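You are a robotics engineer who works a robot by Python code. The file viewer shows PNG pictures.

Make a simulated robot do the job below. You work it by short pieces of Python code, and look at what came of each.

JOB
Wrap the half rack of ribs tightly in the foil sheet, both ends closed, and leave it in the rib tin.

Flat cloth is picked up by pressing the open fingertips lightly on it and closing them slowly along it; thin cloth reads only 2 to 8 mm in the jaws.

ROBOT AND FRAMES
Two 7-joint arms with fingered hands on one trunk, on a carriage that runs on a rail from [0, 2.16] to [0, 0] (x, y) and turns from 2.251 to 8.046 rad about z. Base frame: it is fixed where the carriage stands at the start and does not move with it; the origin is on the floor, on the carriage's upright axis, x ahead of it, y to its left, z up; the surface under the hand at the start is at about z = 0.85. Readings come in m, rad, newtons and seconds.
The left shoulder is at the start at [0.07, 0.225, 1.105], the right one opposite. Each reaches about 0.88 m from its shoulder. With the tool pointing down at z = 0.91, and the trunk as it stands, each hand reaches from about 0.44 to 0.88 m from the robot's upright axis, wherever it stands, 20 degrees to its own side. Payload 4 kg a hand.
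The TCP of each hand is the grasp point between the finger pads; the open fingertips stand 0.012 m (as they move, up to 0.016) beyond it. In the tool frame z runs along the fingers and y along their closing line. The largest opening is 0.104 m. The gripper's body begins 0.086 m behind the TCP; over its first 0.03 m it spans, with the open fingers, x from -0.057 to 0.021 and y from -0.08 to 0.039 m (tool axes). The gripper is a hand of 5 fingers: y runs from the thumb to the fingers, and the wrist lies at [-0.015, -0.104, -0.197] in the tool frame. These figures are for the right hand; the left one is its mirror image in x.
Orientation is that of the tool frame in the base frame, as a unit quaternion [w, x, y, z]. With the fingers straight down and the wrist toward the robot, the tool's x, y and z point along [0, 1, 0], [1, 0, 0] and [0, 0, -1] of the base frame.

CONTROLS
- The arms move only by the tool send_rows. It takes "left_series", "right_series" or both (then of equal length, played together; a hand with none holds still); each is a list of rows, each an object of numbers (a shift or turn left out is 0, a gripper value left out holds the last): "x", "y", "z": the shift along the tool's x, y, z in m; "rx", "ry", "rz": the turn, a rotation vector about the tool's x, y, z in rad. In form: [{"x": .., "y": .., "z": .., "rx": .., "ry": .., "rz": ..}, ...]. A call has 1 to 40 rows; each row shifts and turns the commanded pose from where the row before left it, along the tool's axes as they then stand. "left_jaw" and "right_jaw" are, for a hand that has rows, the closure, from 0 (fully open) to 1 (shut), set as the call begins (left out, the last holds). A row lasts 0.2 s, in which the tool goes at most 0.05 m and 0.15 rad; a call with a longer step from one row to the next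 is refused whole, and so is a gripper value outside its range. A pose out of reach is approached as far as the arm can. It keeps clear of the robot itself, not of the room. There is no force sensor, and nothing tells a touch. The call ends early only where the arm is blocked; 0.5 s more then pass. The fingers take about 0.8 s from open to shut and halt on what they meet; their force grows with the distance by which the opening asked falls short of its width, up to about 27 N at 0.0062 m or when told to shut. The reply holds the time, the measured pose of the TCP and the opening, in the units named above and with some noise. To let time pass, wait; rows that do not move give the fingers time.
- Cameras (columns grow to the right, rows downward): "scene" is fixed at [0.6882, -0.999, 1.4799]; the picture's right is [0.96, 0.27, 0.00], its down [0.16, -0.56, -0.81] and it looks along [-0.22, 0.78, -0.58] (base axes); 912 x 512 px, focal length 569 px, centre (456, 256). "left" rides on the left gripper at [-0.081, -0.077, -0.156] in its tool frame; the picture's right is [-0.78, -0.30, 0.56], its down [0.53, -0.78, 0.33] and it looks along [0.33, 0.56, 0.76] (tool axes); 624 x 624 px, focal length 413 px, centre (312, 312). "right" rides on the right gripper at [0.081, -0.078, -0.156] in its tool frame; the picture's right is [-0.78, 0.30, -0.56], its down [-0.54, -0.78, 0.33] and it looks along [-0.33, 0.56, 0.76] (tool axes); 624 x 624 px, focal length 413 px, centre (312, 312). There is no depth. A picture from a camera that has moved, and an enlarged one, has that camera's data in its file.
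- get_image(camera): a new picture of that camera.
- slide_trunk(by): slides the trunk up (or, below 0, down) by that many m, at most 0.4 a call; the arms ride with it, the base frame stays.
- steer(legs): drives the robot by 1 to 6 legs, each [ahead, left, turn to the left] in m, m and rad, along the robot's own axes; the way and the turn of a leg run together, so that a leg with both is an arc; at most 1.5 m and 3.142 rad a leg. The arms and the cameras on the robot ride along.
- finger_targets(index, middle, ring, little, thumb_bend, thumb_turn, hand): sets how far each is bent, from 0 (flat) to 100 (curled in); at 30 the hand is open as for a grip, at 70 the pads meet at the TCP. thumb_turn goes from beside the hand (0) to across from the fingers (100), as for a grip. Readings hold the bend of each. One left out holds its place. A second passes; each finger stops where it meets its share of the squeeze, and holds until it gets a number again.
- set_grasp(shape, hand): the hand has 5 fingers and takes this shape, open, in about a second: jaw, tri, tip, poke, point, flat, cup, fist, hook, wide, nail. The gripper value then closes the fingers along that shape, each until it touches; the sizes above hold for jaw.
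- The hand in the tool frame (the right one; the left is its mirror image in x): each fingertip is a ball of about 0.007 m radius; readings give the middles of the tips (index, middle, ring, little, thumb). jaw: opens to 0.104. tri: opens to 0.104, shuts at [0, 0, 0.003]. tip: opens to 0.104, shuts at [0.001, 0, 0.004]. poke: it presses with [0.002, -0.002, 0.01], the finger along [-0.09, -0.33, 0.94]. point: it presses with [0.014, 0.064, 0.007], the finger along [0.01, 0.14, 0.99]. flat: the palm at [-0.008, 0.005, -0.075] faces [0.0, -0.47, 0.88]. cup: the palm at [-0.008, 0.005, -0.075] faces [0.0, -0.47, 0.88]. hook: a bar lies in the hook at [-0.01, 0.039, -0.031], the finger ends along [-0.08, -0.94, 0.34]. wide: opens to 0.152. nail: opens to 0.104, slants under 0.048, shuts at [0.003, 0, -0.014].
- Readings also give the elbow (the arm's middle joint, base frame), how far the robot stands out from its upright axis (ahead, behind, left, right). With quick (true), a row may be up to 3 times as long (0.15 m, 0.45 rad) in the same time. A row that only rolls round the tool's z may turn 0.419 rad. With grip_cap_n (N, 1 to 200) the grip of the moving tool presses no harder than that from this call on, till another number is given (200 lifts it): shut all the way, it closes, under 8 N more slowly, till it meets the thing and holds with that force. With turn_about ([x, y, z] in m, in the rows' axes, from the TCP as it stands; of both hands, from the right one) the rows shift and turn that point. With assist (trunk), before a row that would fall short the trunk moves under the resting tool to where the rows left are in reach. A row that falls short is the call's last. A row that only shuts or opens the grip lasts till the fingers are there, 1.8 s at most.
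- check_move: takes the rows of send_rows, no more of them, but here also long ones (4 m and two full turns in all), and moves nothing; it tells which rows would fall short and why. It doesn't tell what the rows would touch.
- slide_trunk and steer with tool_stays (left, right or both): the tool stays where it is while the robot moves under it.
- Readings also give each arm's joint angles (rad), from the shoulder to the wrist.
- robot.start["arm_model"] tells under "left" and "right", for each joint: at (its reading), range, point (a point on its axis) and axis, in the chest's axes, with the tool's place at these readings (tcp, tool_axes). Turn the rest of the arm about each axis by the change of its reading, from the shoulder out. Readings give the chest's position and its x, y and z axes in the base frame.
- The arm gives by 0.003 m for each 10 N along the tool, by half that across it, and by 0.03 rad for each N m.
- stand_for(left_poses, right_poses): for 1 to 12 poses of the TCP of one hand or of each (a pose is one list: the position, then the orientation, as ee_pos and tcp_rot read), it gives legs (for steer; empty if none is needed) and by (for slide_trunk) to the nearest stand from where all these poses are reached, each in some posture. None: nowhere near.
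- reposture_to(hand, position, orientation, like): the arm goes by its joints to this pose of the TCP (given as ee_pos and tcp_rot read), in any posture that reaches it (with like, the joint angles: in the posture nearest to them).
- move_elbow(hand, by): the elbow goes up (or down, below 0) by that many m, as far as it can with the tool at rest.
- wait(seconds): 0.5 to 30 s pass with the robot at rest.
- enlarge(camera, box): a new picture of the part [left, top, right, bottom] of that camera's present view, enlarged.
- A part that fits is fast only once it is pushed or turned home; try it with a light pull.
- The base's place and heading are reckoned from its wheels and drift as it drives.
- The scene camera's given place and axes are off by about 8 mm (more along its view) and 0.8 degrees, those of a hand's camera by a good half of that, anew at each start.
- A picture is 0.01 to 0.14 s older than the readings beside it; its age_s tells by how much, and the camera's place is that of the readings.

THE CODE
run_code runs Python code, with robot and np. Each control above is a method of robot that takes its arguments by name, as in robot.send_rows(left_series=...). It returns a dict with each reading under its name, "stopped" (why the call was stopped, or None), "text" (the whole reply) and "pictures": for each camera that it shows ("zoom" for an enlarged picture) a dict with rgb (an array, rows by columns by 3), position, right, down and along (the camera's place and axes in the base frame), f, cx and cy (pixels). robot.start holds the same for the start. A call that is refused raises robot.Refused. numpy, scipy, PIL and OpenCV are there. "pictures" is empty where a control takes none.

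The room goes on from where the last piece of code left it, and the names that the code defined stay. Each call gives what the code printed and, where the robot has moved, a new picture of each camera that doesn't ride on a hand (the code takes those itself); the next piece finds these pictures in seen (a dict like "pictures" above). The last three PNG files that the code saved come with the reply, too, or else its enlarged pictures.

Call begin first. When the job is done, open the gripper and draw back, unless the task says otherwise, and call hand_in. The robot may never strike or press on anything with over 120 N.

Request:
begin()

```text
The code runs in /workdir/runs/start0.
t: 0.0
left_ee_pos: [0.5227, 0.0872, 1.1301]
left_tcp_rot: [0.0, 0.708, 0.707, 0.001]
left_grip_width: 0.1035
left_shape: jaw
left_bend: [30.0, 30.0, 30.0, 30.0, 30.0, 97.0]
left_fingertips: [[-0.0065, 0.0582, 0.0035], [0.0111, 0.059, 0.0041], [0.028, 0.0598, 0.0], [0.044, 0.0574, -0.0189], [0.0002, -0.0592, 0.0015]]
left_joint angles: [1.644, 0.454, -0.939, 1.845, 1.131, -2.011, 1.124]
left_elbow: [0.3809, 0.36, 1.1423]
right_ee_pos: [0.4815, -0.3977, 1.1749]
right_tcp_rot: [0.0, 0.708, 0.706, 0.0]
right_grip_width: 0.1034
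right_shape: jaw
right_bend: [30.0, 30.0, 30.0, 30.0, 30.0, 97.0]
right_fingertips: [[0.0064, 0.0577, 0.0025], [-0.011, 0.0592, 0.0042], [-0.0277, 0.0592, 0.0], [-0.0424, 0.0569, -0.0189], [-0.0002, -0.0592, 0.002]]
right_joint angles: [1.478, 1.098, -0.513, 1.772, -1.826, 1.99, -2.691]
right_elbow: [0.2332, -0.524, 1.1094]
trunk travel left (down, up): [-0.6, 0.34]
robot x, y, heading: [-0.0005, -0.0031, -0.006]
stands out: [0.598, 0.228, 2.38, 0.6]
chest position: [0.001, 0.0003, 1.1047]
chest axes: [[1.0, 0.0, 0.0], [0.0, 1.0, 0.0], [0.0, 0.0, 1.0]]
at 0 s; pictures: scene
```

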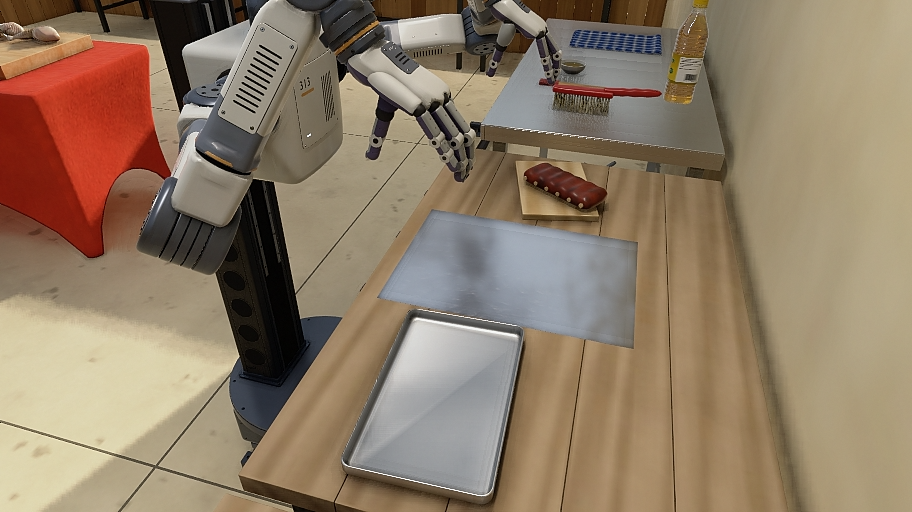

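```python
import numpy as np, json
from PIL import Image
s=robot.start
print({k:(v if k not in('pictures','text') else None) for k,v in s.items()})
p=s['pictures']['scene']; print({k:v for k,v in p.items() if k!='rgb'})
for c in ['left','right']:
    r=robot.get_image(camera=c)
    p=r['pictures'][c]; print({k:v for k,v in p.items() if k!='rgb'})
    Image.fromarray(p['rgb']).save(c+'.png')
r=robot.enlarge(camera='scene',box=[360,130,680,360])
Image.fromarray(r['pictures']['zoom']['rgb']).save('z.png')
print(r['text'])
```

```text
{'stopped': None, 'text': None, 't': 0.0, 'left_ee_pos': [0.5227, 0.0872, 1.1301], 'left_tcp_rot': [0.0, 0.708, 0.707, 0.001], 'left_grip_width': 0.1035, 'left_shape': 'jaw', 'left_bend': [30.0, 30.0, 30.0, 30.0, 30.0, 97.0], 'left_fingertips': [[-0.0065, 0.0582, 0.0035], [0.0111, 0.059, 0.0041], [0.028, 0.0598, 0.0], [0.044, 0.0574, -0.0189], [0.0002, -0.0592, 0.0015]], 'left_joint angles': [1.644, 0.454, -0.939, 1.845, 1.131, -2.011, 1.124], 'left_elbow': [0.3809, 0.36, 1.1423], 'right_ee_pos': [0.4815, -0.3977, 1.1749], 'right_tcp_rot': [0.0, 0.708, 0.706, 0.0], 'right_grip_width': 0.1034, 'right_shape': 'jaw', 'right_bend': [30.0, 30.0, 30.0, 30.0, 30.0, 97.0], 'right_fingertips': [[0.0064, 0.0577, 0.0025], [-0.011, 0.0592, 0.0042], [-0.0277, 0.0592, 0.0], [-0.0424, 0.0569, -0.0189], [-0.0002, -0.0592, 0.002]], 'right_joint angles': [1.478, 1.098, -0.513, 1.772, -1.826, 1.99, -2.691], 'right_elbow': [0.2332, -0.524, 1.1094], 'trunk travel left (down, up)': [-0.6, 0.34], 'robot x, y, heading': [-0.0005, -0.0031, -0.006], 'stands out': [0.598, 0.228, 2.38, 0.6], 'chest position': [0.001, 0.0003, 1.1047], 'chest axes': [[1.0, 0.0, 0.0], [0.0, 1.0, 0.0], [0.0, 0.0, 1.0]], 'pictures': None, 'arm_model': {'left': {'at': [1.6441, 0.45326, -0.93829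, 1.84429, 1.13028, -2.0101, 1.12486], 'range': [[-1.15192, 2.96706], [-0.40143, 2.56563], [-2.56563, 2.56563], [0.03491, 2.51327], [-2.86234, 2.86234], [-2.00713, 2.00713], [-3.00197, 3.00197]], 'point': [[0.07, 0.155, 0.0], [0.07, 0.225, 0.0], [0.1614, 0.2697, 0.0067], [0.381, 0.3594, 0.0347], [0.4056, 0.2803, 0.0981], [0.4176, 0.1026, 0.2232], [0.4507, 0.1026, 0.1793]], 'axis': [[0.0, -1.0, 0.0], [-0.0732, 0.0, 0.9973], [-0.8966, -0.4379, -0.0659], [0.3173, -0.5314, -0.7855], [-0.0553, 0.8165, -0.5747], [-0.7211, -0.4308, -0.5426], [-0.6015, 0.0007, 0.7988]], 'slides': [False, False, False, False, False, False, False], 'tcp': [0.522, 0.0875, 0.0259], 'tool_axes': [[0.0009, 1.0, -0.0002], [1.0, -0.0009, -0.0003], [-0.0004, -0.0002, -1.0]]}, 'right': {'at': [1.47917, 1.09851, -0.51225, 1.77238, -1.82474, 1.98898, -2.69147], 'range': [[-1.15192, 2.96706], [-0.40143, 2.56563], [-2.56563, 2.56563], [0.03491, 2.51327], [-2.86234, 2.86234], [-2.00713, 2.00713], [-3.00197, 3.00197]], 'point': [[0.07, -0.155, 0.0], [0.07, -0.225, 0.0], [0.1162, -0.3158, -0.0042], [0.2343, -0.5233, 0.0024], [0.2876, -0.4992, 0.0888], [0.3775, -0.4129, 0.2672], [0.4106, -0.4129, 0.2232]], 'axis': [[0.0, -1.0, 0.0], [-0.0915, 0.0, -0.9958], [0.4531, -0.8905, -0.0417], [-0.7281, -0.3966, 0.5591], [0.4133, 0.3968, 0.8196], [-0.3464, 0.9009, -0.2614], [0.6017, -0.0004, -0.7987]], 'slides': [False, False, False, False, False, False, False], 'tcp': [0.4819, -0.398, 0.0699], 'tool_axes': [[0.0013, 1.0, 0.0004], [1.0, -0.0013, -0.0002], [-0.0002, 0.0004, -1.0]]}}}
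{'position': array([ 0.6882, -0.999 ,  1.4799]), 'right': array([0.9623, 0.2719, 0.    ]), 'down': array([ 0.1589, -0.5625, -0.8114]), 'along': array([-0.2206,  0.7808, -0.5845]), 'f': 568.9, 'cx': 456.0, 'cy': 256.0, 'age_s': 0.074}
{'position': array([0.4445, 0.0064, 1.287 ]), 'right': array([-0.298 , -0.7763, -0.5556]), 'down': array([-0.7767,  0.5355, -0.3318]), 'along': array([ 0.5551,  0.3326, -0.7624]), 'f': 413.0, 'cx': 312.0, 'cy': 312.0, 'age_s': 0.044}
{'position': array([ 0.4042, -0.3156,  1.3299]), 'right': array([ 0.2954, -0.7766,  0.5564]), 'down': array([-0.7775, -0.5339, -0.3324]), 'along': array([ 0.5552, -0.3344, -0.7615]), 'f': 413.0, 'cx': 312.0, 'cy': 312.0, 'age_s': 0.055}
2.23 times; it has an f, cx and cy of its own
at 0 s; pictures: left.png, right.png, z.png
```

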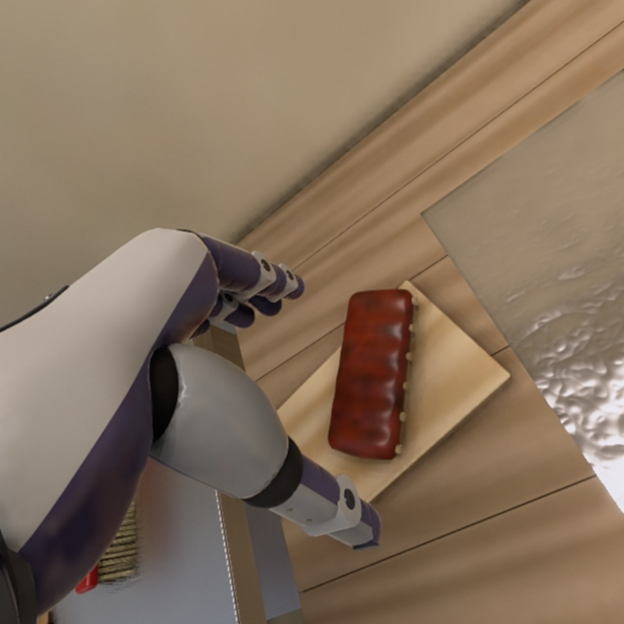

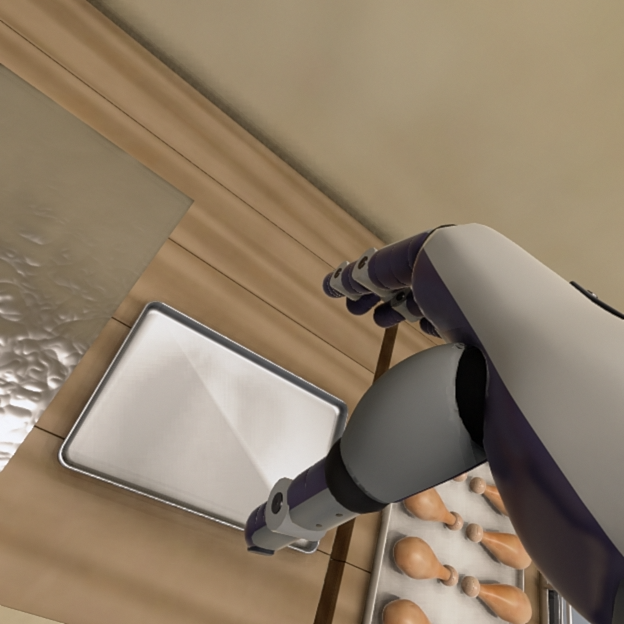

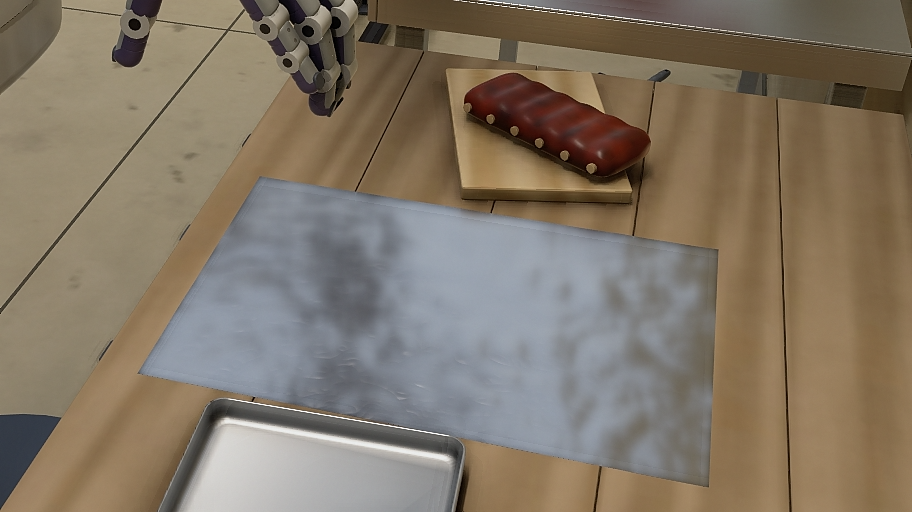

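```python
from scipy.spatial.transform import Rotation as Rot
import cv2
def ray(p,u,v):
    d=np.array(p['along'])+np.array(p['right'])*(u-p['cx'])/p['f']+np.array(p['down'])*(v-p['cy'])/p['f']
    return np.array(p['position']),d/np.linalg.norm(d)
def onz(p,u,v,z=0.85):
    o,d=ray(p,u,v); return o+d*(z-o[2])/d[2]
def tri(*obs):
    A=np.zeros((3,3));b=np.zeros(3)
    for p,u,v in obs:
        o,d=ray(p,u,v);M=np.eye(3)-np.outer(d,d);A+=M;b+=M@o
    x=np.linalg.solve(A,b)
    return x.round(4),[round(float(np.linalg.norm(np.cross(x-ray(*ob)[0],ray(*ob)[1]))),4) for ob in obs]
def proj(p,x):
    d=np.array(x)-p['position'];z=d@p['along']
    return np.array([p['cx']+p['f']*(d@p['right'])/z,p['cy']+p['f']*(d@p['down'])/z])
Z0=r['pictures']['zoom']; S0=robot.start['pictures']['scene']
L0=robot.get_image(camera='left')['pictures']['left'];R0=robot.get_image(camera='right')['pictures']['right']
np.set_printoptions(precision=4,suppress=True)
for n,uv in dict(nl=(260,177),fl=(718,249),fr=(709,486),nr=(139,373)).items(): print(n,onz(Z0,*uv))
print(tri((Z0,718,249),(L0,421,213)), onz(L0,421,213))
print(tri((Z0,709,486),(R0,193,201)), onz(R0,193,201))
print('board',tri((Z0,461,187),(L0,510,375)),tri((Z0,631,192),(L0,406,281)))
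print('bones')
for a,b in zip([(468,107),(491,119),(514,131),(539,143),(565,155),(591,168)],[(398,449),(403,417),(406,386),(409,356),(411,328),(414,301)]):
    print(tri((Z0,*a),(L0,*b)))
print('tin',[onz(S0,*uv,0.875) for uv in [(411,309),(525,326),(492,501),(341,466)]])
print('table',[onz(S0,*uv) for uv in [(240,476),(476,149),(722,181),(790,510)]])
for b in [[500,145,630,225],[330,295,540,510]]:
    r=robot.enlarge(camera='scene',box=b)
r=robot.enlarge(camera='left',box=[290,260,520,490])
```

```text
nl [ 0.3548 -0.0079  0.85  ]
fl [ 0.7807 -0.0149  0.85  ]
fr [ 0.7812 -0.3179  0.85  ]
nr [ 0.354  -0.3119  0.85  ]
(array([0.7881, 0.0036, 0.8446]), [0.008, 0.008]) [0.7936 0.0061 0.85  ]
(array([ 0.7896, -0.3009,  0.8438]), [0.0096, 0.0096]) [ 0.7957 -0.2967  0.85  ]
board (array([0.5529, 0.0206, 0.8574]), [0.0086, 0.0086]) (array([0.7065, 0.0607, 0.8566]), [0.0088, 0.0088])
bones
(array([0.5349, 0.1487, 0.8741]), [0.0081, 0.0081])
(array([0.5611, 0.13  , 0.8742]), [0.0078, 0.0078])
(array([0.5872, 0.1124, 0.8746]), [0.0085, 0.0085])
(array([0.614 , 0.0949, 0.8752]), [0.0087, 0.0087])
(array([0.6408, 0.0788, 0.8754]), [0.0087, 0.0087])
(array([0.667 , 0.0616, 0.8755]), [0.0088, 0.0088])
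tin [array([ 0.4299, -0.3512,  0.875 ]), array([ 0.6137, -0.3409,  0.875 ]), array([ 0.6291, -0.639 ,  0.875 ]), array([ 0.4443, -0.6444,  0.875 ])]
table [array([ 0.3204, -0.6764,  0.85  ]), array([0.3722, 0.308 , 0.85  ]), array([0.9631, 0.2965, 0.85  ]), array([ 0.9645, -0.5404,  0.85  ])]
at 0 s; pictures: 007_zoom.png, 008_zoom.png, 009_zoom.png
```

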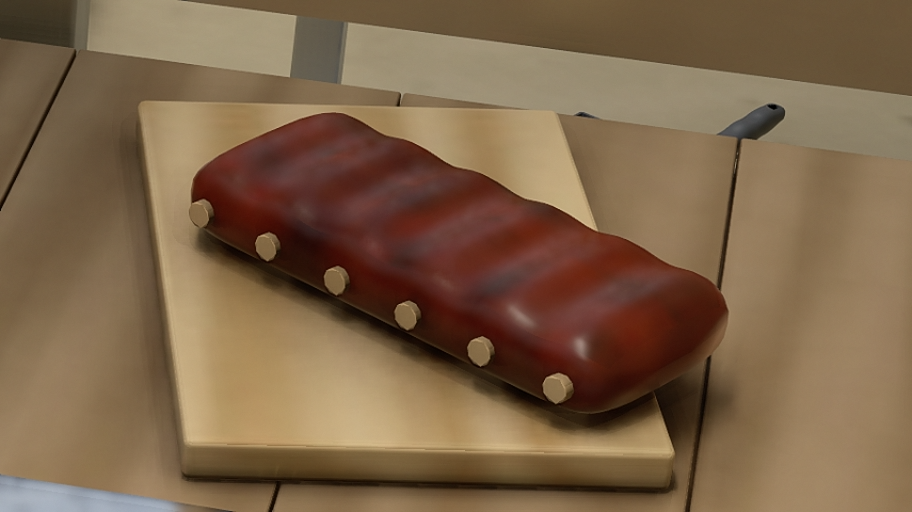

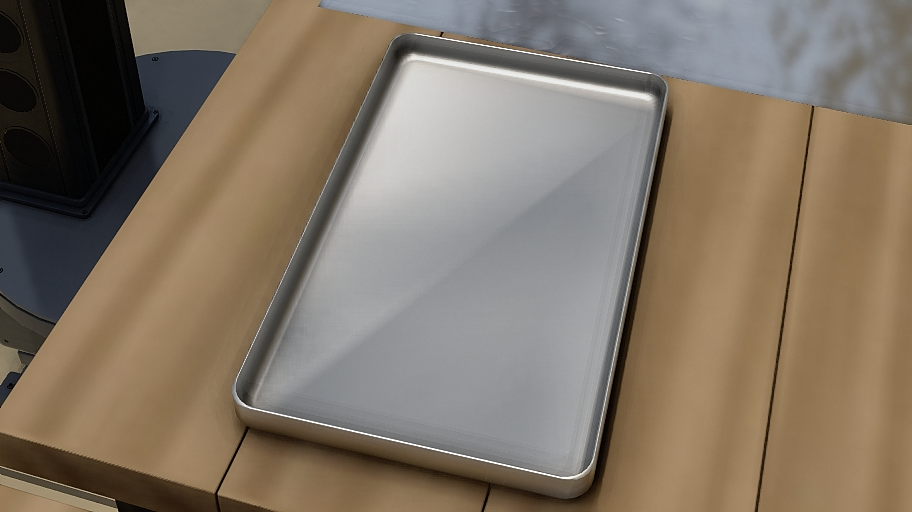

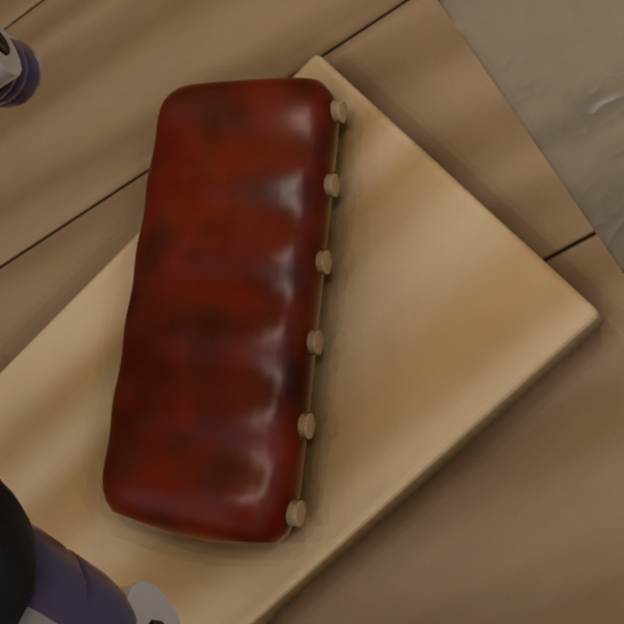

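```python
import time
ZL=r['pictures']['zoom']
print('rib corners',[onz(ZL,*uv,0.89) for uv in [(165,85),(332,78),(290,540),(103,512)]])
print('bones',[onz(ZL,*uv,0.878) for uv in [(341,112),(298,513)]])
print('board',[onz(ZL,*uv,0.862) for uv in [(317,55),(599,315)]])
def q2R(q): return Rot.from_quat([q[1],q[2],q[3],q[0]])
def R2q(R):
    q=R.as_quat(); return [float(q[3]),float(q[0]),float(q[1]),float(q[2])]
RD=Rot.from_matrix(np.array([[0,1,0],[1,0,0],[0,0,-1.]]).T)
def ori(yaw=0,pitch=0,roll=0):
    # yaw about base z (deg); pitch about tool x ; roll about tool y
    return Rot.from_euler('z',yaw,degrees=True)*RD*Rot.from_euler('x',pitch,degrees=True)*Rot.from_euler('y',roll,degrees=True)
last=dict(robot.start)
CMD={}
def sync(hs=('left','right')):
    if isinstance(hs,str): hs=[hs]
    for h in hs: CMD[h]=(np.array(last[h+'_ee_pos']),q2R(last[h+'_tcp_rot']))
sync()
CMD['left']=(np.array([0.523,0.0877,1.1305]),RD);CMD['right']=(np.array([0.482,-0.3977,1.1748]),RD)
def upd(r):
    global last
    for k,v in r.items():
        if k not in('pictures',): last[k]=v
    return r
def mkrows(p0,R0_,poses):
    rows=[]
    for p,R in poses:
        d=R0_.inv().apply(np.array(p)-p0); rv=(R0_.inv()*R).as_rotvec()
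        rows.append(dict(x=float(d[0]),y=float(d[1]),z=float(d[2]),rx=float(rv[0]),ry=float(rv[1]),rz=float(rv[2])))
        p0=np.array(p);R0_=R
    return rows
def nsteps(p0,R0_,p,R,step,rstep):
    return max(1,int(np.ceil(max(np.linalg.norm(np.array(p)-p0)/step,(R0_.inv()*R).magnitude()/rstep))))
def interp(p0,R0_,p,R,n):
    rv=(R0_.inv()*R).as_rotvec()
    return [(p0+(np.array(p)-p0)*(i/n),R0_*Rot.from_rotvec(rv*i/n)) for i in range(1,n+1)]
def path(h,wps,step=0.035,rstep=0.12):
    p0,R0_=CMD[h];out=[]
    for p,R in wps:
        if R is None:R=R0_
        p=np.array(p,float)
        out+=interp(p0,R0_,p,R,nsteps(p0,R0_,p,R,step,rstep));p0,R0_=p,R
    return out
def st(h):
    p=np.array(last[h+'_ee_pos']);R=q2R(last[h+'_tcp_rot'])
    print(h,'t',last['t'],'pos',p,'err',(p-CMD[h][0]).round(4),'roterr',np.degrees((CMD[h][1].inv()*R).as_rotvec()).round(1),'w',last[h+'_grip_width'],'bend',last[h+'_bend'],'stop',last['stopped'])
def play(P,jaw=None,quiet=False,**kw):
    n=max(len(v) for v in P.values())
    P={h:v+[v[-1]]*(n-len(v)) for h,v in P.items()}
    for i in range(0,n,40):
        a=dict(kw)
        for h in P:
            a[h+'_series']=mkrows(*CMD[h],P[h][i:i+40])
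            if jaw and h in jaw: a[h+'_jaw']=float(jaw[h])
        r=upd(robot.send_rows(**a))
        for h in P: CMD[h]=P[h][i:i+40][-1]
        if r['stopped']:
            print('STOPPED',r['stopped'],r['text'][:600]); 
            for h in P: st(h)
            sync(list(P)); raise RuntimeError('stopped')
    if not quiet:
        for h in P: st(h)
    return r
def go(h,p,R=None,jaw=None,step=0.035,rstep=0.12,**kw):
    return play({h:path(h,[(p,R)],step,rstep)},None if jaw is None else {h:jaw},**kw)
def gos(h,wps,jaw=None,step=0.035,rstep=0.12,**kw):
    return play({h:path(h,wps,step,rstep)},None if jaw is None else {h:jaw},**kw)
def grip(h,j,**kw): return play({h:[CMD[h]]},{h:j},**kw)
def chk(h,wps):
    r=robot.check_move(**{h+'_series':mkrows(*CMD[h],[(np.array(p,float),R) for p,R in wps])}); print(r['text'][:700]); return r
def tips(h):
    return np.array(last[h+'_ee_pos'])+q2R(last[h+'_tcp_rot']).apply(np.array(last[h+'_fingertips']))
def pic(c,name=None):
    r=robot.get_image(camera=c);p=r['pictures'][c]
    if name!='':Image.fromarray(p['rgb']).save((name or c)+'.png')
    return p
def zoom(c,box,name='z'):
    p=robot.enlarge(camera=c,box=[int(b) for b in box])['pictures']['zoom']
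    if name!='':Image.fromarray(p['rgb']).save(name+'.png')
    return p
r=chk('left',[([0.62,0.14,1.0],ori(57)),([0.62,0.14,0.88],ori(57))])
r=chk('left',[([0.62,0.14,1.0],ori(-123)),([0.62,0.14,0.88],ori(-123))])
r=chk('left',[([0.62,0.14,1.0],ori(-60)),([0.62,0.14,1.0],ori(-123)),([0.62,0.14,0.88],ori(-123)),([0.62,0.14,1.0],ori(-123)),([0.58,-0.15,1.0],ori(-90)),([0.58,-0.15,0.87],ori(-90))])
r=chk('right',[([0.62,0.14,1.0],ori(57)),([0.62,0.14,0.88],ori(57)),([0.62,0.14,1.0],ori(57)),([0.58,-0.15,1.0],ori(90)),([0.58,-0.15,0.87],ori(90))])
```

```text
rib corners [array([0.7261, 0.1222, 0.89  ]), array([0.6823, 0.0578, 0.89  ]), array([0.5312, 0.1515, 0.89  ]), array([0.5718, 0.2196, 0.89  ])]
bones [array([0.6736, 0.0631, 0.878 ]), array([0.5411, 0.1489, 0.878 ])]
board [array([0.7131, 0.062 , 0.862 ]), array([0.5589, 0.0229, 0.862 ])]
every row is in reach
left fingertips at the last pose, as now bent (base frame): [[0.656, 0.185, 0.877], [0.642, 0.195, 0.876], [0.628, 0.205, 0.88], [0.614, 0.211, 0.899], [0.587, 0.09, 0.878]]
every row is in reach
left fingertips at the last pose, as now bent (base frame): [[0.582, 0.094, 0.877], [0.596, 0.084, 0.876], [0.61, 0.074, 0.88], [0.624, 0.069, 0.899], [0.651, 0.189, 0.878]]
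every row is in reach
left fingertips at the last pose, as now bent (base frame): [[0.573, -0.208, 0.867], [0.59, -0.209, 0.866], [0.607, -0.21, 0.87], [0.622, -0.207, 0.889], [0.579, -0.091, 0.868]]
right hand would fall short: row 1, 2, 3, 4, 5 (row 1: the arm would meet the other arm; short by 0.034 m and 0.052 rad; another posture of the arm reaches the last pose; with assist the robot looks for a place from which the rows are in reach)
right fingertips at the last pose, as now bent (base frame): [[0.574, -0.092, 0.867], [0.591, -0.091, 0.866], [0.608, -0.091, 0.87], [0.623, -0.093, 0.889], [0.58, -0.209, 0.868]]
at 0 s; pictures: scene
```

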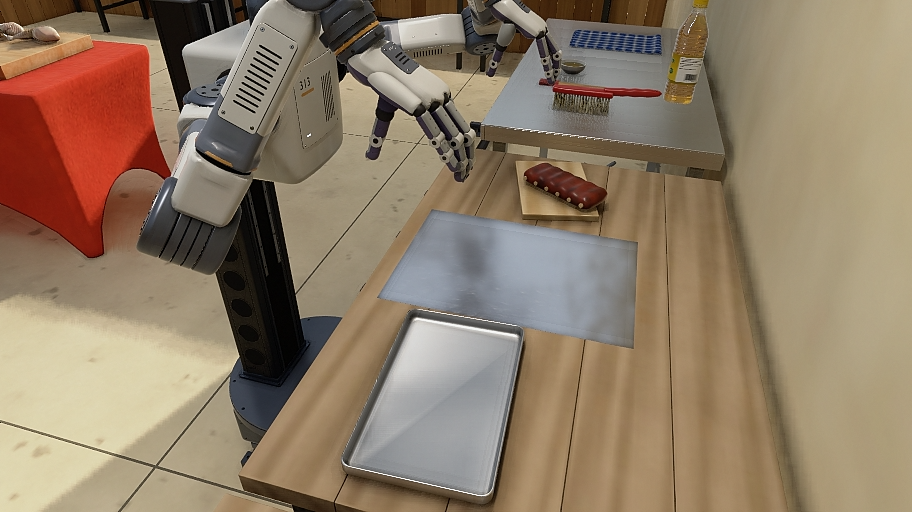

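```python
V={'L0':L0,'R0':R0,'S0':S0}
def picv(h,key):
    robot.wait(seconds=0.5)
    p=pic(h,key); p['hand']=h; p['tcp']=CMD[h]; V[key]=p; return p
t0=time.time()
go('left',[0.52,0.05,1.13],ori(-60)); picv('left','L1')
go('left',[0.62,0.14,1.05],ori(-123)); picv('left','L2')
go('right',[0.48,-0.38,1.13],ori(60)); picv('right','R1')
print(time.time()-t0)
```

```text
left t 2.4 pos [0.5193 0.0503 1.13  ] err [-0.0007  0.0003  0.    ] roterr [0.2 0.1 0.1] w 0.1035 bend [30.0, 30.0, 30.0, 30.0, 30.0, 97.0] stop None
left t 5.2 pos [0.619  0.14   1.0497] err [-0.001   0.     -0.0003] roterr [-0.2 -0.2  0.2] w 0.104 bend [30.0, 30.0, 30.0, 30.0, 30.0, 97.0] stop None
right t 7.0 pos [ 0.4816 -0.3919  1.1578] err [ 0.0016 -0.0119  0.0278] roterr [-0.1  0.5 38.6] w 0.1034 bend [30.0, 30.0, 30.0, 30.0, 30.0, 97.0] stop None
10.340393781661987
at 8 s; pictures: scene, L1.png, L2.png, R1.png
```

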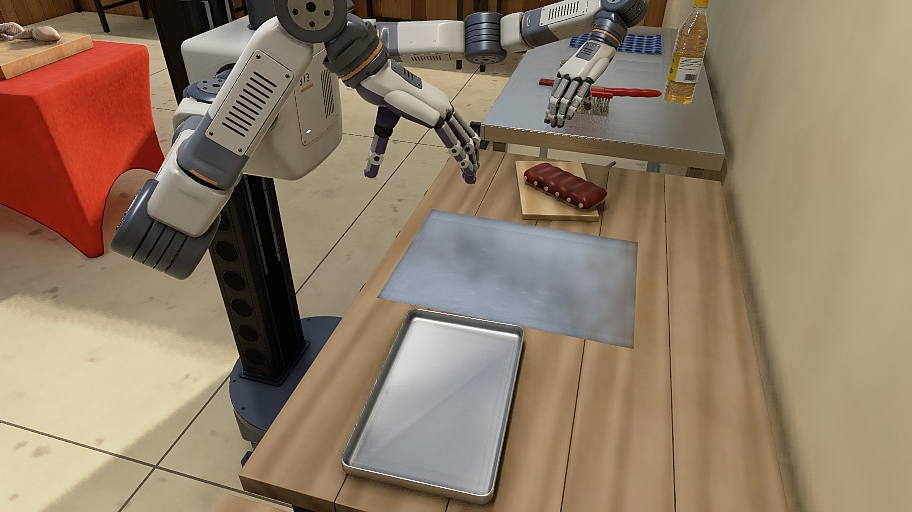

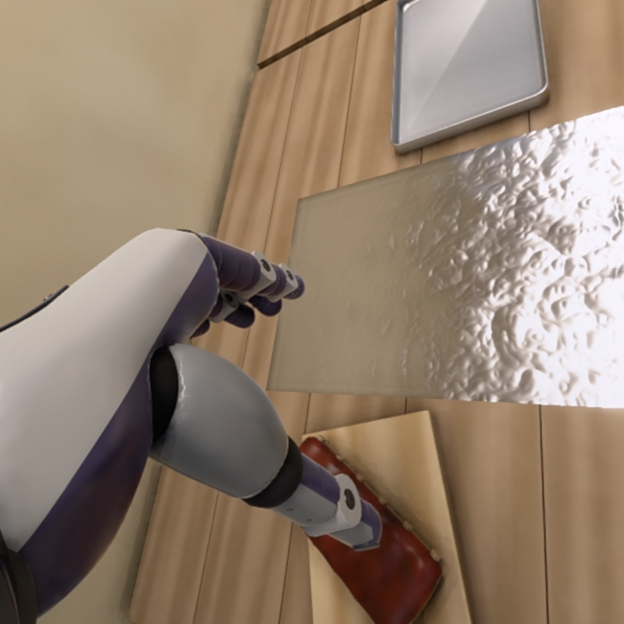

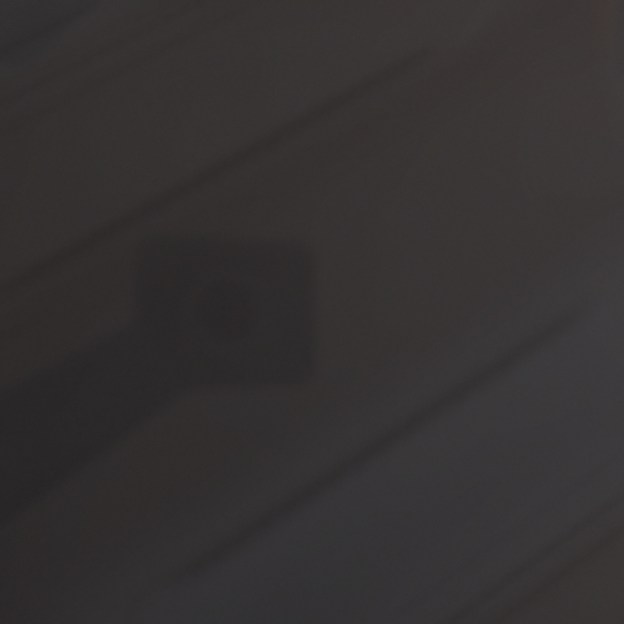

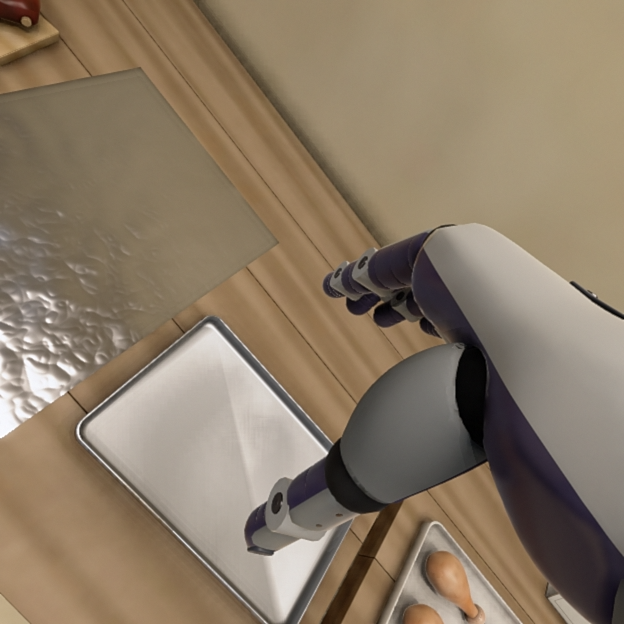

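```python
print(last['text'])
AM=robot.start['arm_model']
def fk(h,q):
    m=AM[h];R=np.eye(3);t=np.zeros(3);pts=[]
    for i in range(7):
        pt=np.array(m['point'][i]);ax=np.array(m['axis'][i]);ax=ax/np.linalg.norm(ax)
        pts.append(R@pt+t)
        Ri=Rot.from_rotvec(ax*(q[i]-m['at'][i])).as_matrix()
        t=R@(pt-Ri@pt)+t;R=R@Ri
    return R@np.array(m['tcp'])+t,Rot.from_matrix(R@np.array(m['tool_axes']).T),np.array(pts)
for h in ['left','right']:
    p,R,pts=fk(h,last[h+'_joint angles']);print(p+last['chest position'],R2q(R));print(pts+last['chest position'])
```

```text
t: 7.0
left_ee_pos: [0.6187, 0.14, 1.05]
left_tcp_rot: [0.0, 0.959, -0.284, -0.001]
left_grip_width: 0.104
left_shape: jaw
left_bend: [30.0, 30.0, 30.0, 30.0, 30.0, 97.0]
left_fingertips: [[-0.0065, 0.0582, 0.0035], [0.0111, 0.059, 0.0041], [0.028, 0.0598, 0.0], [0.044, 0.0574, -0.0189], [0.0002, -0.0592, 0.0015]]
left_joint angles: [1.602, 0.279, -1.004, 0.703, 1.836, -2.014, -1.506]
left_elbow: [0.4015, 0.3025, 1.1344]
right_ee_pos: [0.4816, -0.3919, 1.1578]
right_tcp_rot: [-0.004, 0.563, 0.826, 0.002]
right_grip_width: 0.1034
right_shape: jaw
right_bend: [30.0, 30.0, 30.0, 30.0, 30.0, 97.0]
right_fingertips: [[0.0064, 0.0577, 0.0025], [-0.011, 0.0592, 0.0042], [-0.0277, 0.0592, 0.0], [-0.0424, 0.0569, -0.0189], [-0.0002, -0.0592, 0.002]]
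right_joint angles: [1.393, 1.176, -0.515, 1.733, -1.588, 1.824, -3.012]
right_elbow: [0.2097, -0.5335, 1.1059]
right hand out of reach, approached as far as the arm can: row 4 (row 4: joint 7 at its end (1 is at the shoulder); short by 0.003 m and 0.087 rad)
right joints allow a turn about the tool's z of: [2.269, 0.0]
trunk travel left (down, up): [-0.607, 0.333]
robot x, y, heading: [-0.0005, -0.0031, -0.006]
stands out: [0.749, 0.228, 2.38, 0.608]
chest position: [0.0006, 0.0009, 1.1131]
chest axes: [[1.0, 0.0, 0.0002], [0.0, 1.0, -0.0001], [-0.0002, 0.0001, 1.0]]
[0.6198 0.1395 1.049 ] [7.539444411409543e-06, 0.9587974773563382, -0.28408550522724996, -0.0016802017905502618]
[[0.0706 0.1559 1.1131]
 [0.0706 0.2259 1.1131]
 [0.1686 0.254  1.1161]
 [0.4016 0.3033 1.1342]
 [0.5    0.2871 1.1646]
 [0.6899 0.2187 1.2461]
 [0.6717 0.191  1.2022]]
[ 0.4817 -0.3908  1.1578] [-0.004431420547659995, 0.5634610497186786, 0.8261299962282961, 0.001112337039916909]
[[ 0.0706 -0.1541  1.1131]
 [ 0.0706 -0.2241  1.1131]
 [ 0.1092 -0.3182  1.1062]
 [ 0.2113 -0.5341  1.1055]
 [ 0.2753 -0.5173  1.1862]
 [ 0.3911 -0.4442  1.3553]
 [ 0.4217 -0.4318  1.3112]]
at 8 s; pictures: none, as the robot has not moved
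```

```python
def play(P,jaw=None,quiet=False,**kw):
    n=max(len(v) for v in P.values())
    P={h:v+[v[-1]]*(n-len(v)) for h,v in P.items()}
    for i in range(0,n,40):
        a=dict(kw)
        for h in P:
            a[h+'_series']=mkrows(*CMD[h],P[h][i:i+40])
            if jaw and h in jaw: a[h+'_jaw']=float(jaw[h])
        r=upd(robot.send_rows(**a))
        for h in P: CMD[h]=P[h][i:i+40][-1]
        odd=[l for l in r['text'].split('\n') if not l.startswith(('t:','left_','right_','trunk travel','robot x','stands out','chest'))]
        if odd: print('NOTE',odd)
        if r['stopped'] or 'out of reach' in r['text']:
            print('STOPPED',r['stopped']); 
            for h in P: st(h)
            sync(list(P)); raise RuntimeError('stopped')
    if not quiet:
        for h in P: st(h)
    return r
def jq():
    for h in ['left','right']: print(h,last[h+'_joint angles'],'elbow',last[h+'_elbow'])
    print('chest',last['chest position'],last['robot x, y, heading'])
sync('right')
go('right',[0.48,-0.39,1.15],ori(0))
r=upd(robot.slide_trunk(by=0.17,tool_stays='both')); st('left');st('right');jq()
picv('left','L2')
```

```text
NOTE ["right joints allow a turn about the tool's z of: [2.094, -0.349]"]
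right t 8.8 pos [ 0.4793 -0.3895  1.15  ] err [-0.0007  0.0005  0.    ] roterr [-0.2  0.1  0.2] w 0.1034 bend [30.0, 30.0, 30.0, 30.0, 30.0, 97.0] stop None
left t 12.2 pos [0.6184 0.1385 1.0475] err [-0.0016 -0.0015 -0.0025] roterr [-0.  -0.1 -0. ] w 0.104 bend [30.0, 30.0, 30.0, 30.0, 30.0, 97.0] stop None
right t 12.2 pos [ 0.4792 -0.3887  1.1492] err [-0.0008  0.0013 -0.0008] roterr [-0.2 -0.  -0. ] w 0.1034 bend [30.0, 30.0, 30.0, 30.0, 30.0, 97.0] stop None
left [1.307, 0.342, -1.061, 0.826, 1.752, -1.784, -1.644] elbow [0.3855, 0.3224, 1.2145]
right [0.895, 1.52, -0.691, 2.121, -1.857, 1.222, -2.519] elbow [0.1006, -0.5637, 1.2863]
chest [0.0005, -0.0001, 1.2904] [-0.0005, -0.0031, -0.006]
at 13 s; pictures: scene, L2.png
```

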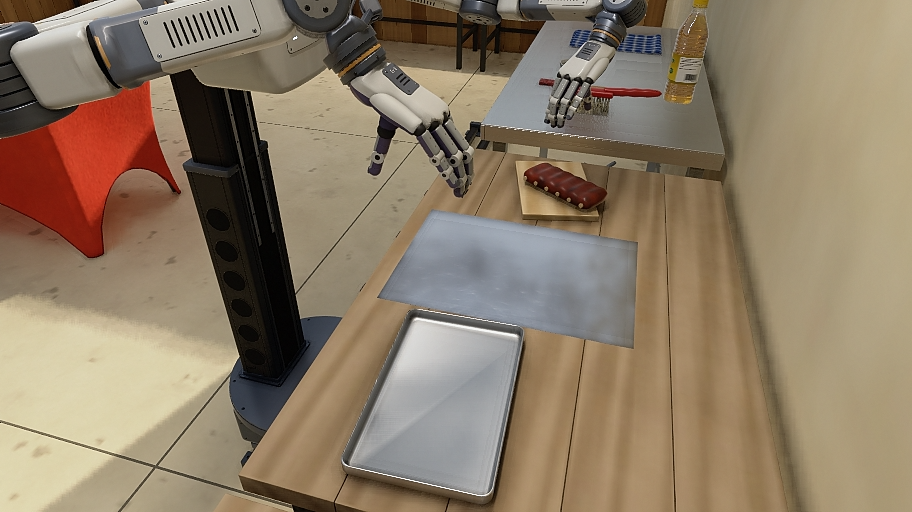

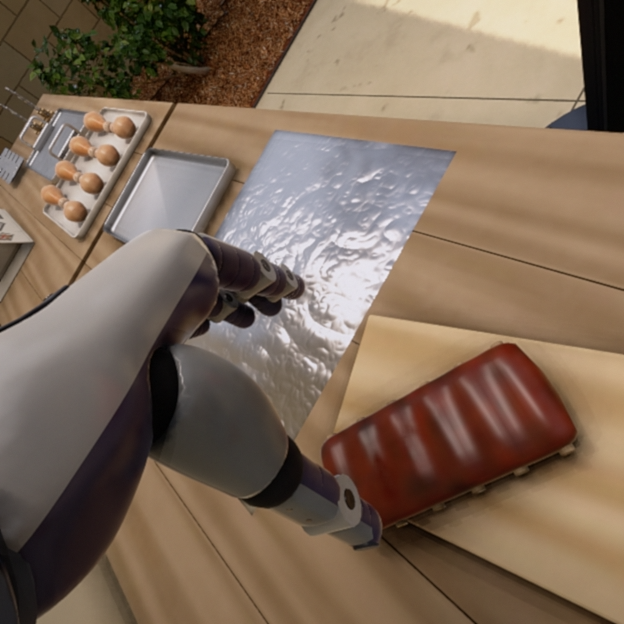

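```python
V['Z0']=Z0;V['ZL']=ZL
OBS={'nl':{'Z0':(260,177),'L2':(455,152)},
'fl':{'Z0':(718,249),'L0':(421,213),'L1':(267,389),'R1':(141,68),'L2':(252,514)},
'fr':{'Z0':(709,486),'R0':(193,201),'L1':(299,198),'R1':(279,242)},
'nr':{'Z0':(139,373),'L2':(275,130)},
'pl1':{'Z0':(356,192),'L2':(413,231),'L1':(540,404),'L0':(596,475)},
'pr1':{'Z0':(254,397),'L1':(529,133),'R0':(35,426),'R1':(67,391)},
'pr2':{'Z0':(600,466),'L1':(339,187),'R0':(168,238),'R1':(239,269)},
'pl2':{'Z0':(634,235),'L1':(309,392),'L0':(448,255),'R1':(91,76)},
'b1':{'Z0':(461,187),'L0':(510,375),'L1':(428,411),'L2':(369,316)},
}
def montage(OBS,name='m',W=14,K=5):
    rows=[]
    for n,o in OBS.items():
        row=[]
        for k,(u,v) in o.items():
            M=np.array([[K,0,K*(W-u)+K/2-0.5],[0,K,K*(W-v)+K/2-0.5]],float)
            c=cv2.warpAffine(np.ascontiguousarray(V[k]['rgb']),M,(2*W*K,2*W*K),flags=cv2.INTER_CUBIC)
            cv2.circle(c,(W*K,W*K),2,(255,0,0),-1);cv2.putText(c,n+k,(2,12),0,0.45,(0,255,0),1)
            row.append(c)
        while len(row)<5: row.append(np.zeros_like(c))
        rows.append(np.vstack(row))
    Image.fromarray(np.hstack(rows)).save(name+'.png')
montage(OBS)
```

```text
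at 13 s; pictures: m.png
```

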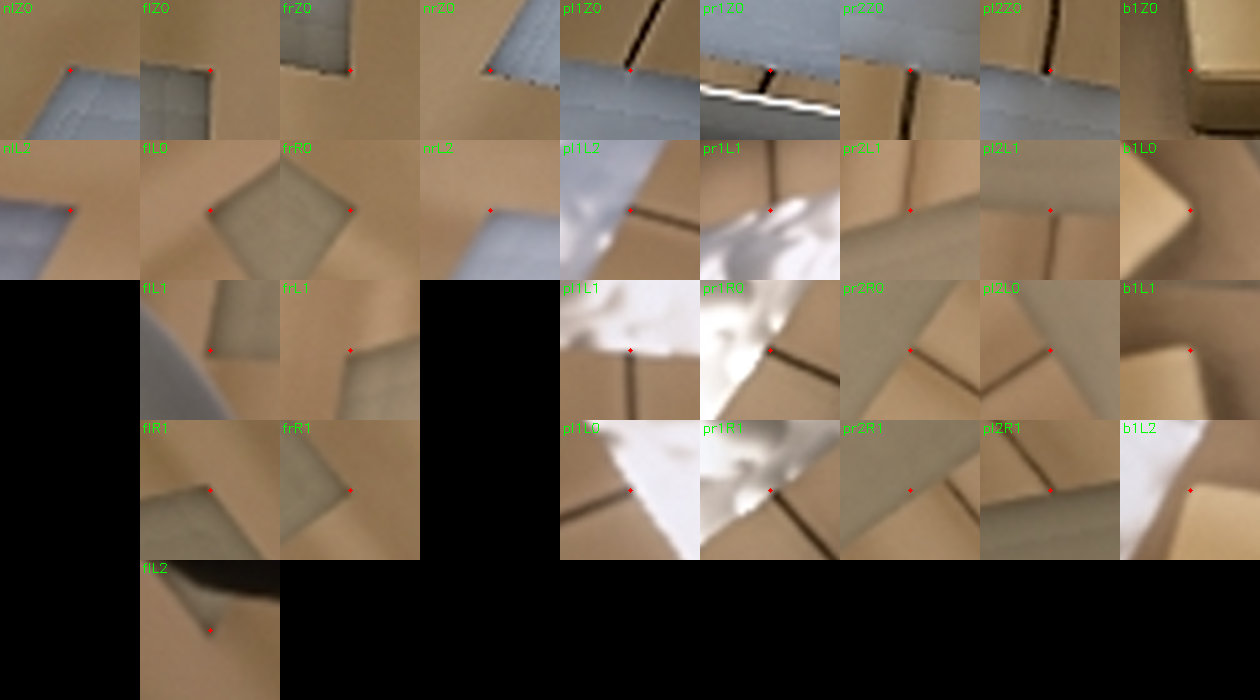

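```python
from scipy.optimize import least_squares
OBS['pr2']['R1']=(246,266.5);OBS['fl']['L1']=(266.5,390);OBS['fr']['L1']=(298,198.5);OBS['pl1']['L1']=(540,404.7);OBS['pr1']['L1']=(529.5,132);OBS['b1']['L2']=(369,315)
def corr(p,e):
    B=np.array([p['right'],p['down'],p['along']]).T
    q=dict(p);q['position']=np.array(p['position'])+B@e[:3]
    B2=B@Rot.from_rotvec(e[3:]).as_matrix()
    q['right'],q['down'],q['along']=B2.T
    return q
camof=lambda k:'scene' if k[0] in 'SZ' and k!='ZL' else ('left' if k[0]=='L' or k=='ZL' else 'right')
names=list(OBS)
def res(x):
    E=dict(scene=x[0:6],left=x[6:12],right=x[12:18]);zt=x[18]
    out=[]
    for c,(a,b) in dict(scene=(0.006,0.010),left=(0.003,0.006),right=(0.003,0.006)).items():
        out+=list(E[c][:3]/a)+list(E[c][3:]/b)
    for i,n in enumerate(names):
        X=x[19+3*i:22+3*i]
        if n[0]!='b': out.append((X[2]-zt)/0.0004)
        for k,uv in OBS[n].items():
            out+=list((proj(corr(V[k],E[camof(k)]),X)-(np.array(uv)+0.5))/(1.0))
    return np.array(out)
x0=np.r_[np.zeros(18),0.85,np.concatenate([onz(Z0,*OBS[n]['Z0']) for n in names])]
so=least_squares(res,x0,x_scale=0.01);x=so.x
print(x[:18].reshape(3,6),x[18],np.sqrt(np.mean(so.fun**2)),np.abs(so.fun).max())
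C=np.linalg.inv(so.jac.T@so.jac);print(np.sqrt(np.diag(C))[18:25])
for i,n in enumerate(names):print(n,x[19+3*i:22+3*i])
E=dict(scene=x[0:6],left=x[6:12],right=x[12:18])
cZL=corr(ZL,E['left']);cL2=corr(V['L2'],E['left']);cZ0=corr(Z0,E['scene']);cL0=corr(L0,E['left']);cS0=corr(S0,E['scene'])
for a,b in zip([(468,107),(491,119),(514,131),(539,143),(565,155),(591,168)],[(398,449),(403,417),(406,386),(409,356),(411,328),(414,301)]):
    print(tri((cZ0,*a),(cL0,*b)))
print([onz(cL2,*uv,0.877) for uv in [(569,451),(522,472),(479,490),(439,508),(402,525)]])
```

```text
[[ 0.006  -0.0031  0.0026  0.0045  0.0082 -0.0074]
 [-0.0014 -0.0003 -0.0015  0.0007 -0.0032 -0.0004]
 [-0.0005  0.0005  0.0023 -0.0048  0.0001  0.0044]] 0.8499006609152919 0.49062801444880383 1.2241593325841222
[0.0028 0.0012 0.0013 0.0028 0.001  0.001  0.0028]
nl [0.3658 0.0099 0.85  ]
fl [0.7953 0.0081 0.8499]
fr [ 0.7948 -0.3006  0.8499]
nr [ 0.365  -0.298   0.8499]
pl1 [0.4605 0.0111 0.8498]
pr1 [ 0.4596 -0.3007  0.85  ]
pr2 [ 0.7192 -0.3017  0.8498]
pl2 [0.7211 0.0098 0.85  ]
b1 [0.56   0.0245 0.8645]
(array([0.5417, 0.1512, 0.8824]), [0.0005, 0.0005])
(array([0.5678, 0.1329, 0.8821]), [0.0001, 0.0001])
(array([0.5939, 0.1157, 0.8821]), [0.0009, 0.0009])
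(array([0.6207, 0.0984, 0.8824]), [0.001, 0.001])
(array([0.6474, 0.0824, 0.8824]), [0.001, 0.001])
(array([0.6737, 0.0654, 0.8822]), [0.0012, 0.0012])
[array([0.5849, 0.219 , 0.877 ]), array([0.6126, 0.2016, 0.877 ]), array([0.6391, 0.184 , 0.877 ]), array([0.6665, 0.1668, 0.877 ]), array([0.6939, 0.1499, 0.877 ])]
at 13 s; pictures: none, as the robot has not moved
```

```python
def pic(c,name=None):
    p=corr(robot.get_image(camera=c)['pictures'][c],E[c])
    if name!='':Image.fromarray(p['rgb']).save((name or c)+'.png')
    return p
def zoom(c,box,name='z'):
    p=corr(robot.enlarge(camera=c,box=[int(b) for b in box])['pictures']['zoom'],E[c])
    if name!='':Image.fromarray(p['rgb']).save(name+'.png')
    return p
go('right',[0.48,-0.42,1.08],ori(0))
r=upd(robot.slide_trunk(by=-0.09,tool_stays='both')); sync(); jq()
r=chk('left',[([0.6267,0.145,0.95],ori(-123)),([0.6267,0.145,0.884],ori(-123)),([0.6267,0.145,0.95],ori(-123)),([0.576,-0.1455,0.95],ori(-90)),([0.576,-0.1455,0.87],ori(-90))])
go('left',[0.6267,0.145,0.93],ori(-123))
jq();print(tips('left'))
pl=pic('left');pz=zoom('scene',[480,90,680,240])
```

```text
NOTE ["right joints allow a turn about the tool's z of: [5.76, -0.175]"]
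right t 14.0 pos [ 0.4811 -0.4219  1.0809] err [ 0.0011 -0.0019  0.0009] roterr [-0.2 -0.1 -0. ] w 0.1036 bend [30.0, 30.0, 30.0, 30.0, 30.0, 97.0] stop None
left [1.445, 0.335, -1.028, 0.824, 1.806, -1.897, -1.546] elbow [0.397, 0.3208, 1.1718]
right [0.918, 1.564, -0.663, 2.039, -1.763, 1.223, -2.637] elbow [0.0926, -0.5656, 1.2036]
chest [0.0005, -0.0003, 1.2001] [-0.0005, -0.0031, -0.006]
every row is in reach
left fingertips at the last pose, as now bent (base frame): [[0.569, -0.202, 0.865], [0.586, -0.203, 0.864], [0.603, -0.204, 0.868], [0.618, -0.201, 0.887], [0.576, -0.085, 0.866]]
NOTE ["left joints allow a turn about the tool's z of: [0.349, -4.712]"]
left t 17.3 pos [0.6283 0.145  0.9308] err [0.0016 0.     0.0008] roterr [ 0.2 -0.1 -0. ] w 0.104 bend [30.0, 30.0, 30.0, 30.0, 30.0, 97.0] stop None
left [1.283, 0.304, -1.047, 0.723, 1.7, -1.772, -1.733] elbow [0.3899, 0.3099, 1.1175]
right [0.916, 1.564, -0.665, 2.04, -1.763, 1.22, -2.635] elbow [0.0895, -0.5661, 1.2034]
chest [0.0002, -0.0002, 1.2002] [-0.0005, -0.0031, -0.006]
[[0.5912 0.0997 0.9271]
 [0.6055 0.0895 0.9265]
 [0.6192 0.0796 0.9305]
 [0.6339 0.0728 0.9494]
 [0.6607 0.1945 0.9295]]
at 17 s; pictures: scene, left.png, z.png
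```

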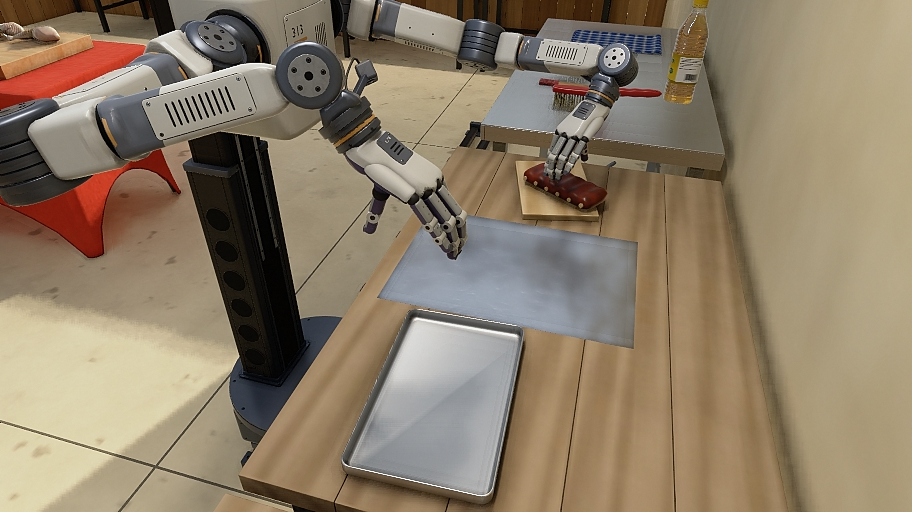

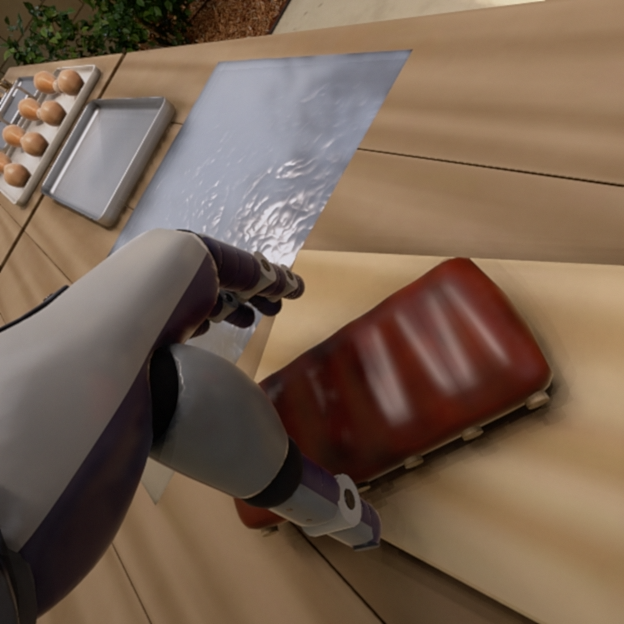

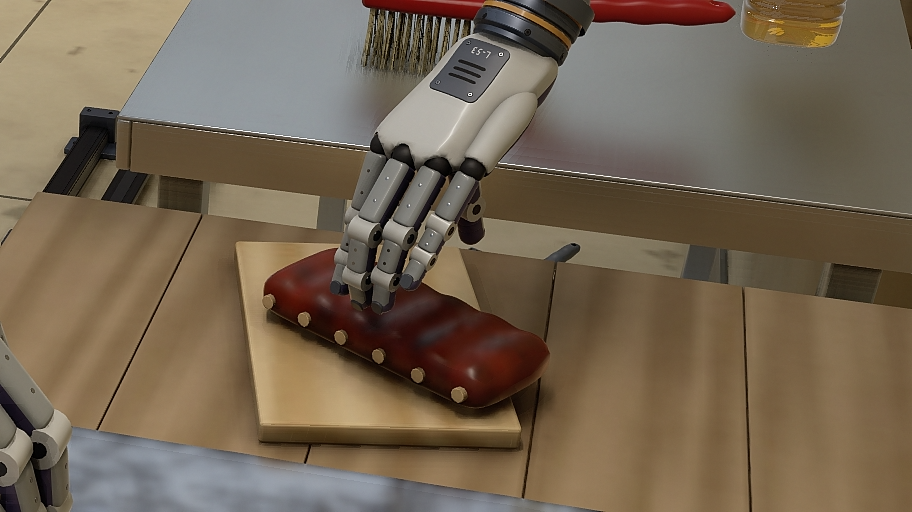

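```python
def draw(p,lines,name,col=(0,255,0),pts=()):
    im=np.ascontiguousarray(p['rgb']).copy()
    for l in lines:
        uv=np.array([proj(p,x) for x in l])-0.5
        cv2.polylines(im,[np.round(uv*8).astype(np.int32)],False,col,1,cv2.LINE_AA,3)
    for x in pts:
        cv2.circle(im,tuple(np.round(proj(p,x)).astype(int)),3,(255,0,0),-1)
    Image.fromarray(im).save(name+'.png')
def box(c,ang,L,W,z0,z1):
    a=np.radians(ang);u=np.array([np.cos(a),np.sin(a),0]);v=np.array([-np.sin(a),np.cos(a),0]);c=np.array([c[0],c[1],0])
    cs=[c+u*L/2*i+v*W/2*j for i,j in [(1,1),(1,-1),(-1,-1),(-1,1),(1,1)]]
    Z=np.array([0,0,1.])
    return [[q+Z*z0 for q in cs],[q+Z*z1 for q in cs]]+[[q+Z*z0,q+Z*z1] for q in cs[:4]]
B=box((0.630,0.1427),-33,0.187,0.076,0.865,0.90)
draw(pl,B,'a');draw(pz,B,'b');draw(cZL,B,'c')
print(onz(pl,541,399,0.882),tri((pl,541,399),(cL2,569,451)))
print('table edge',onz(pl,130,54),onz(pl,540,3))
```

```text
[0.5834 0.218  0.882 ] (array([0.5855, 0.2215, 0.9026]), [0.0002, 0.0002])
table edge [ 0.3322 -0.6445  0.85  ] [0.3308 0.0965 0.85  ]
at 17 s; pictures: a.png, b.png, c.png
```

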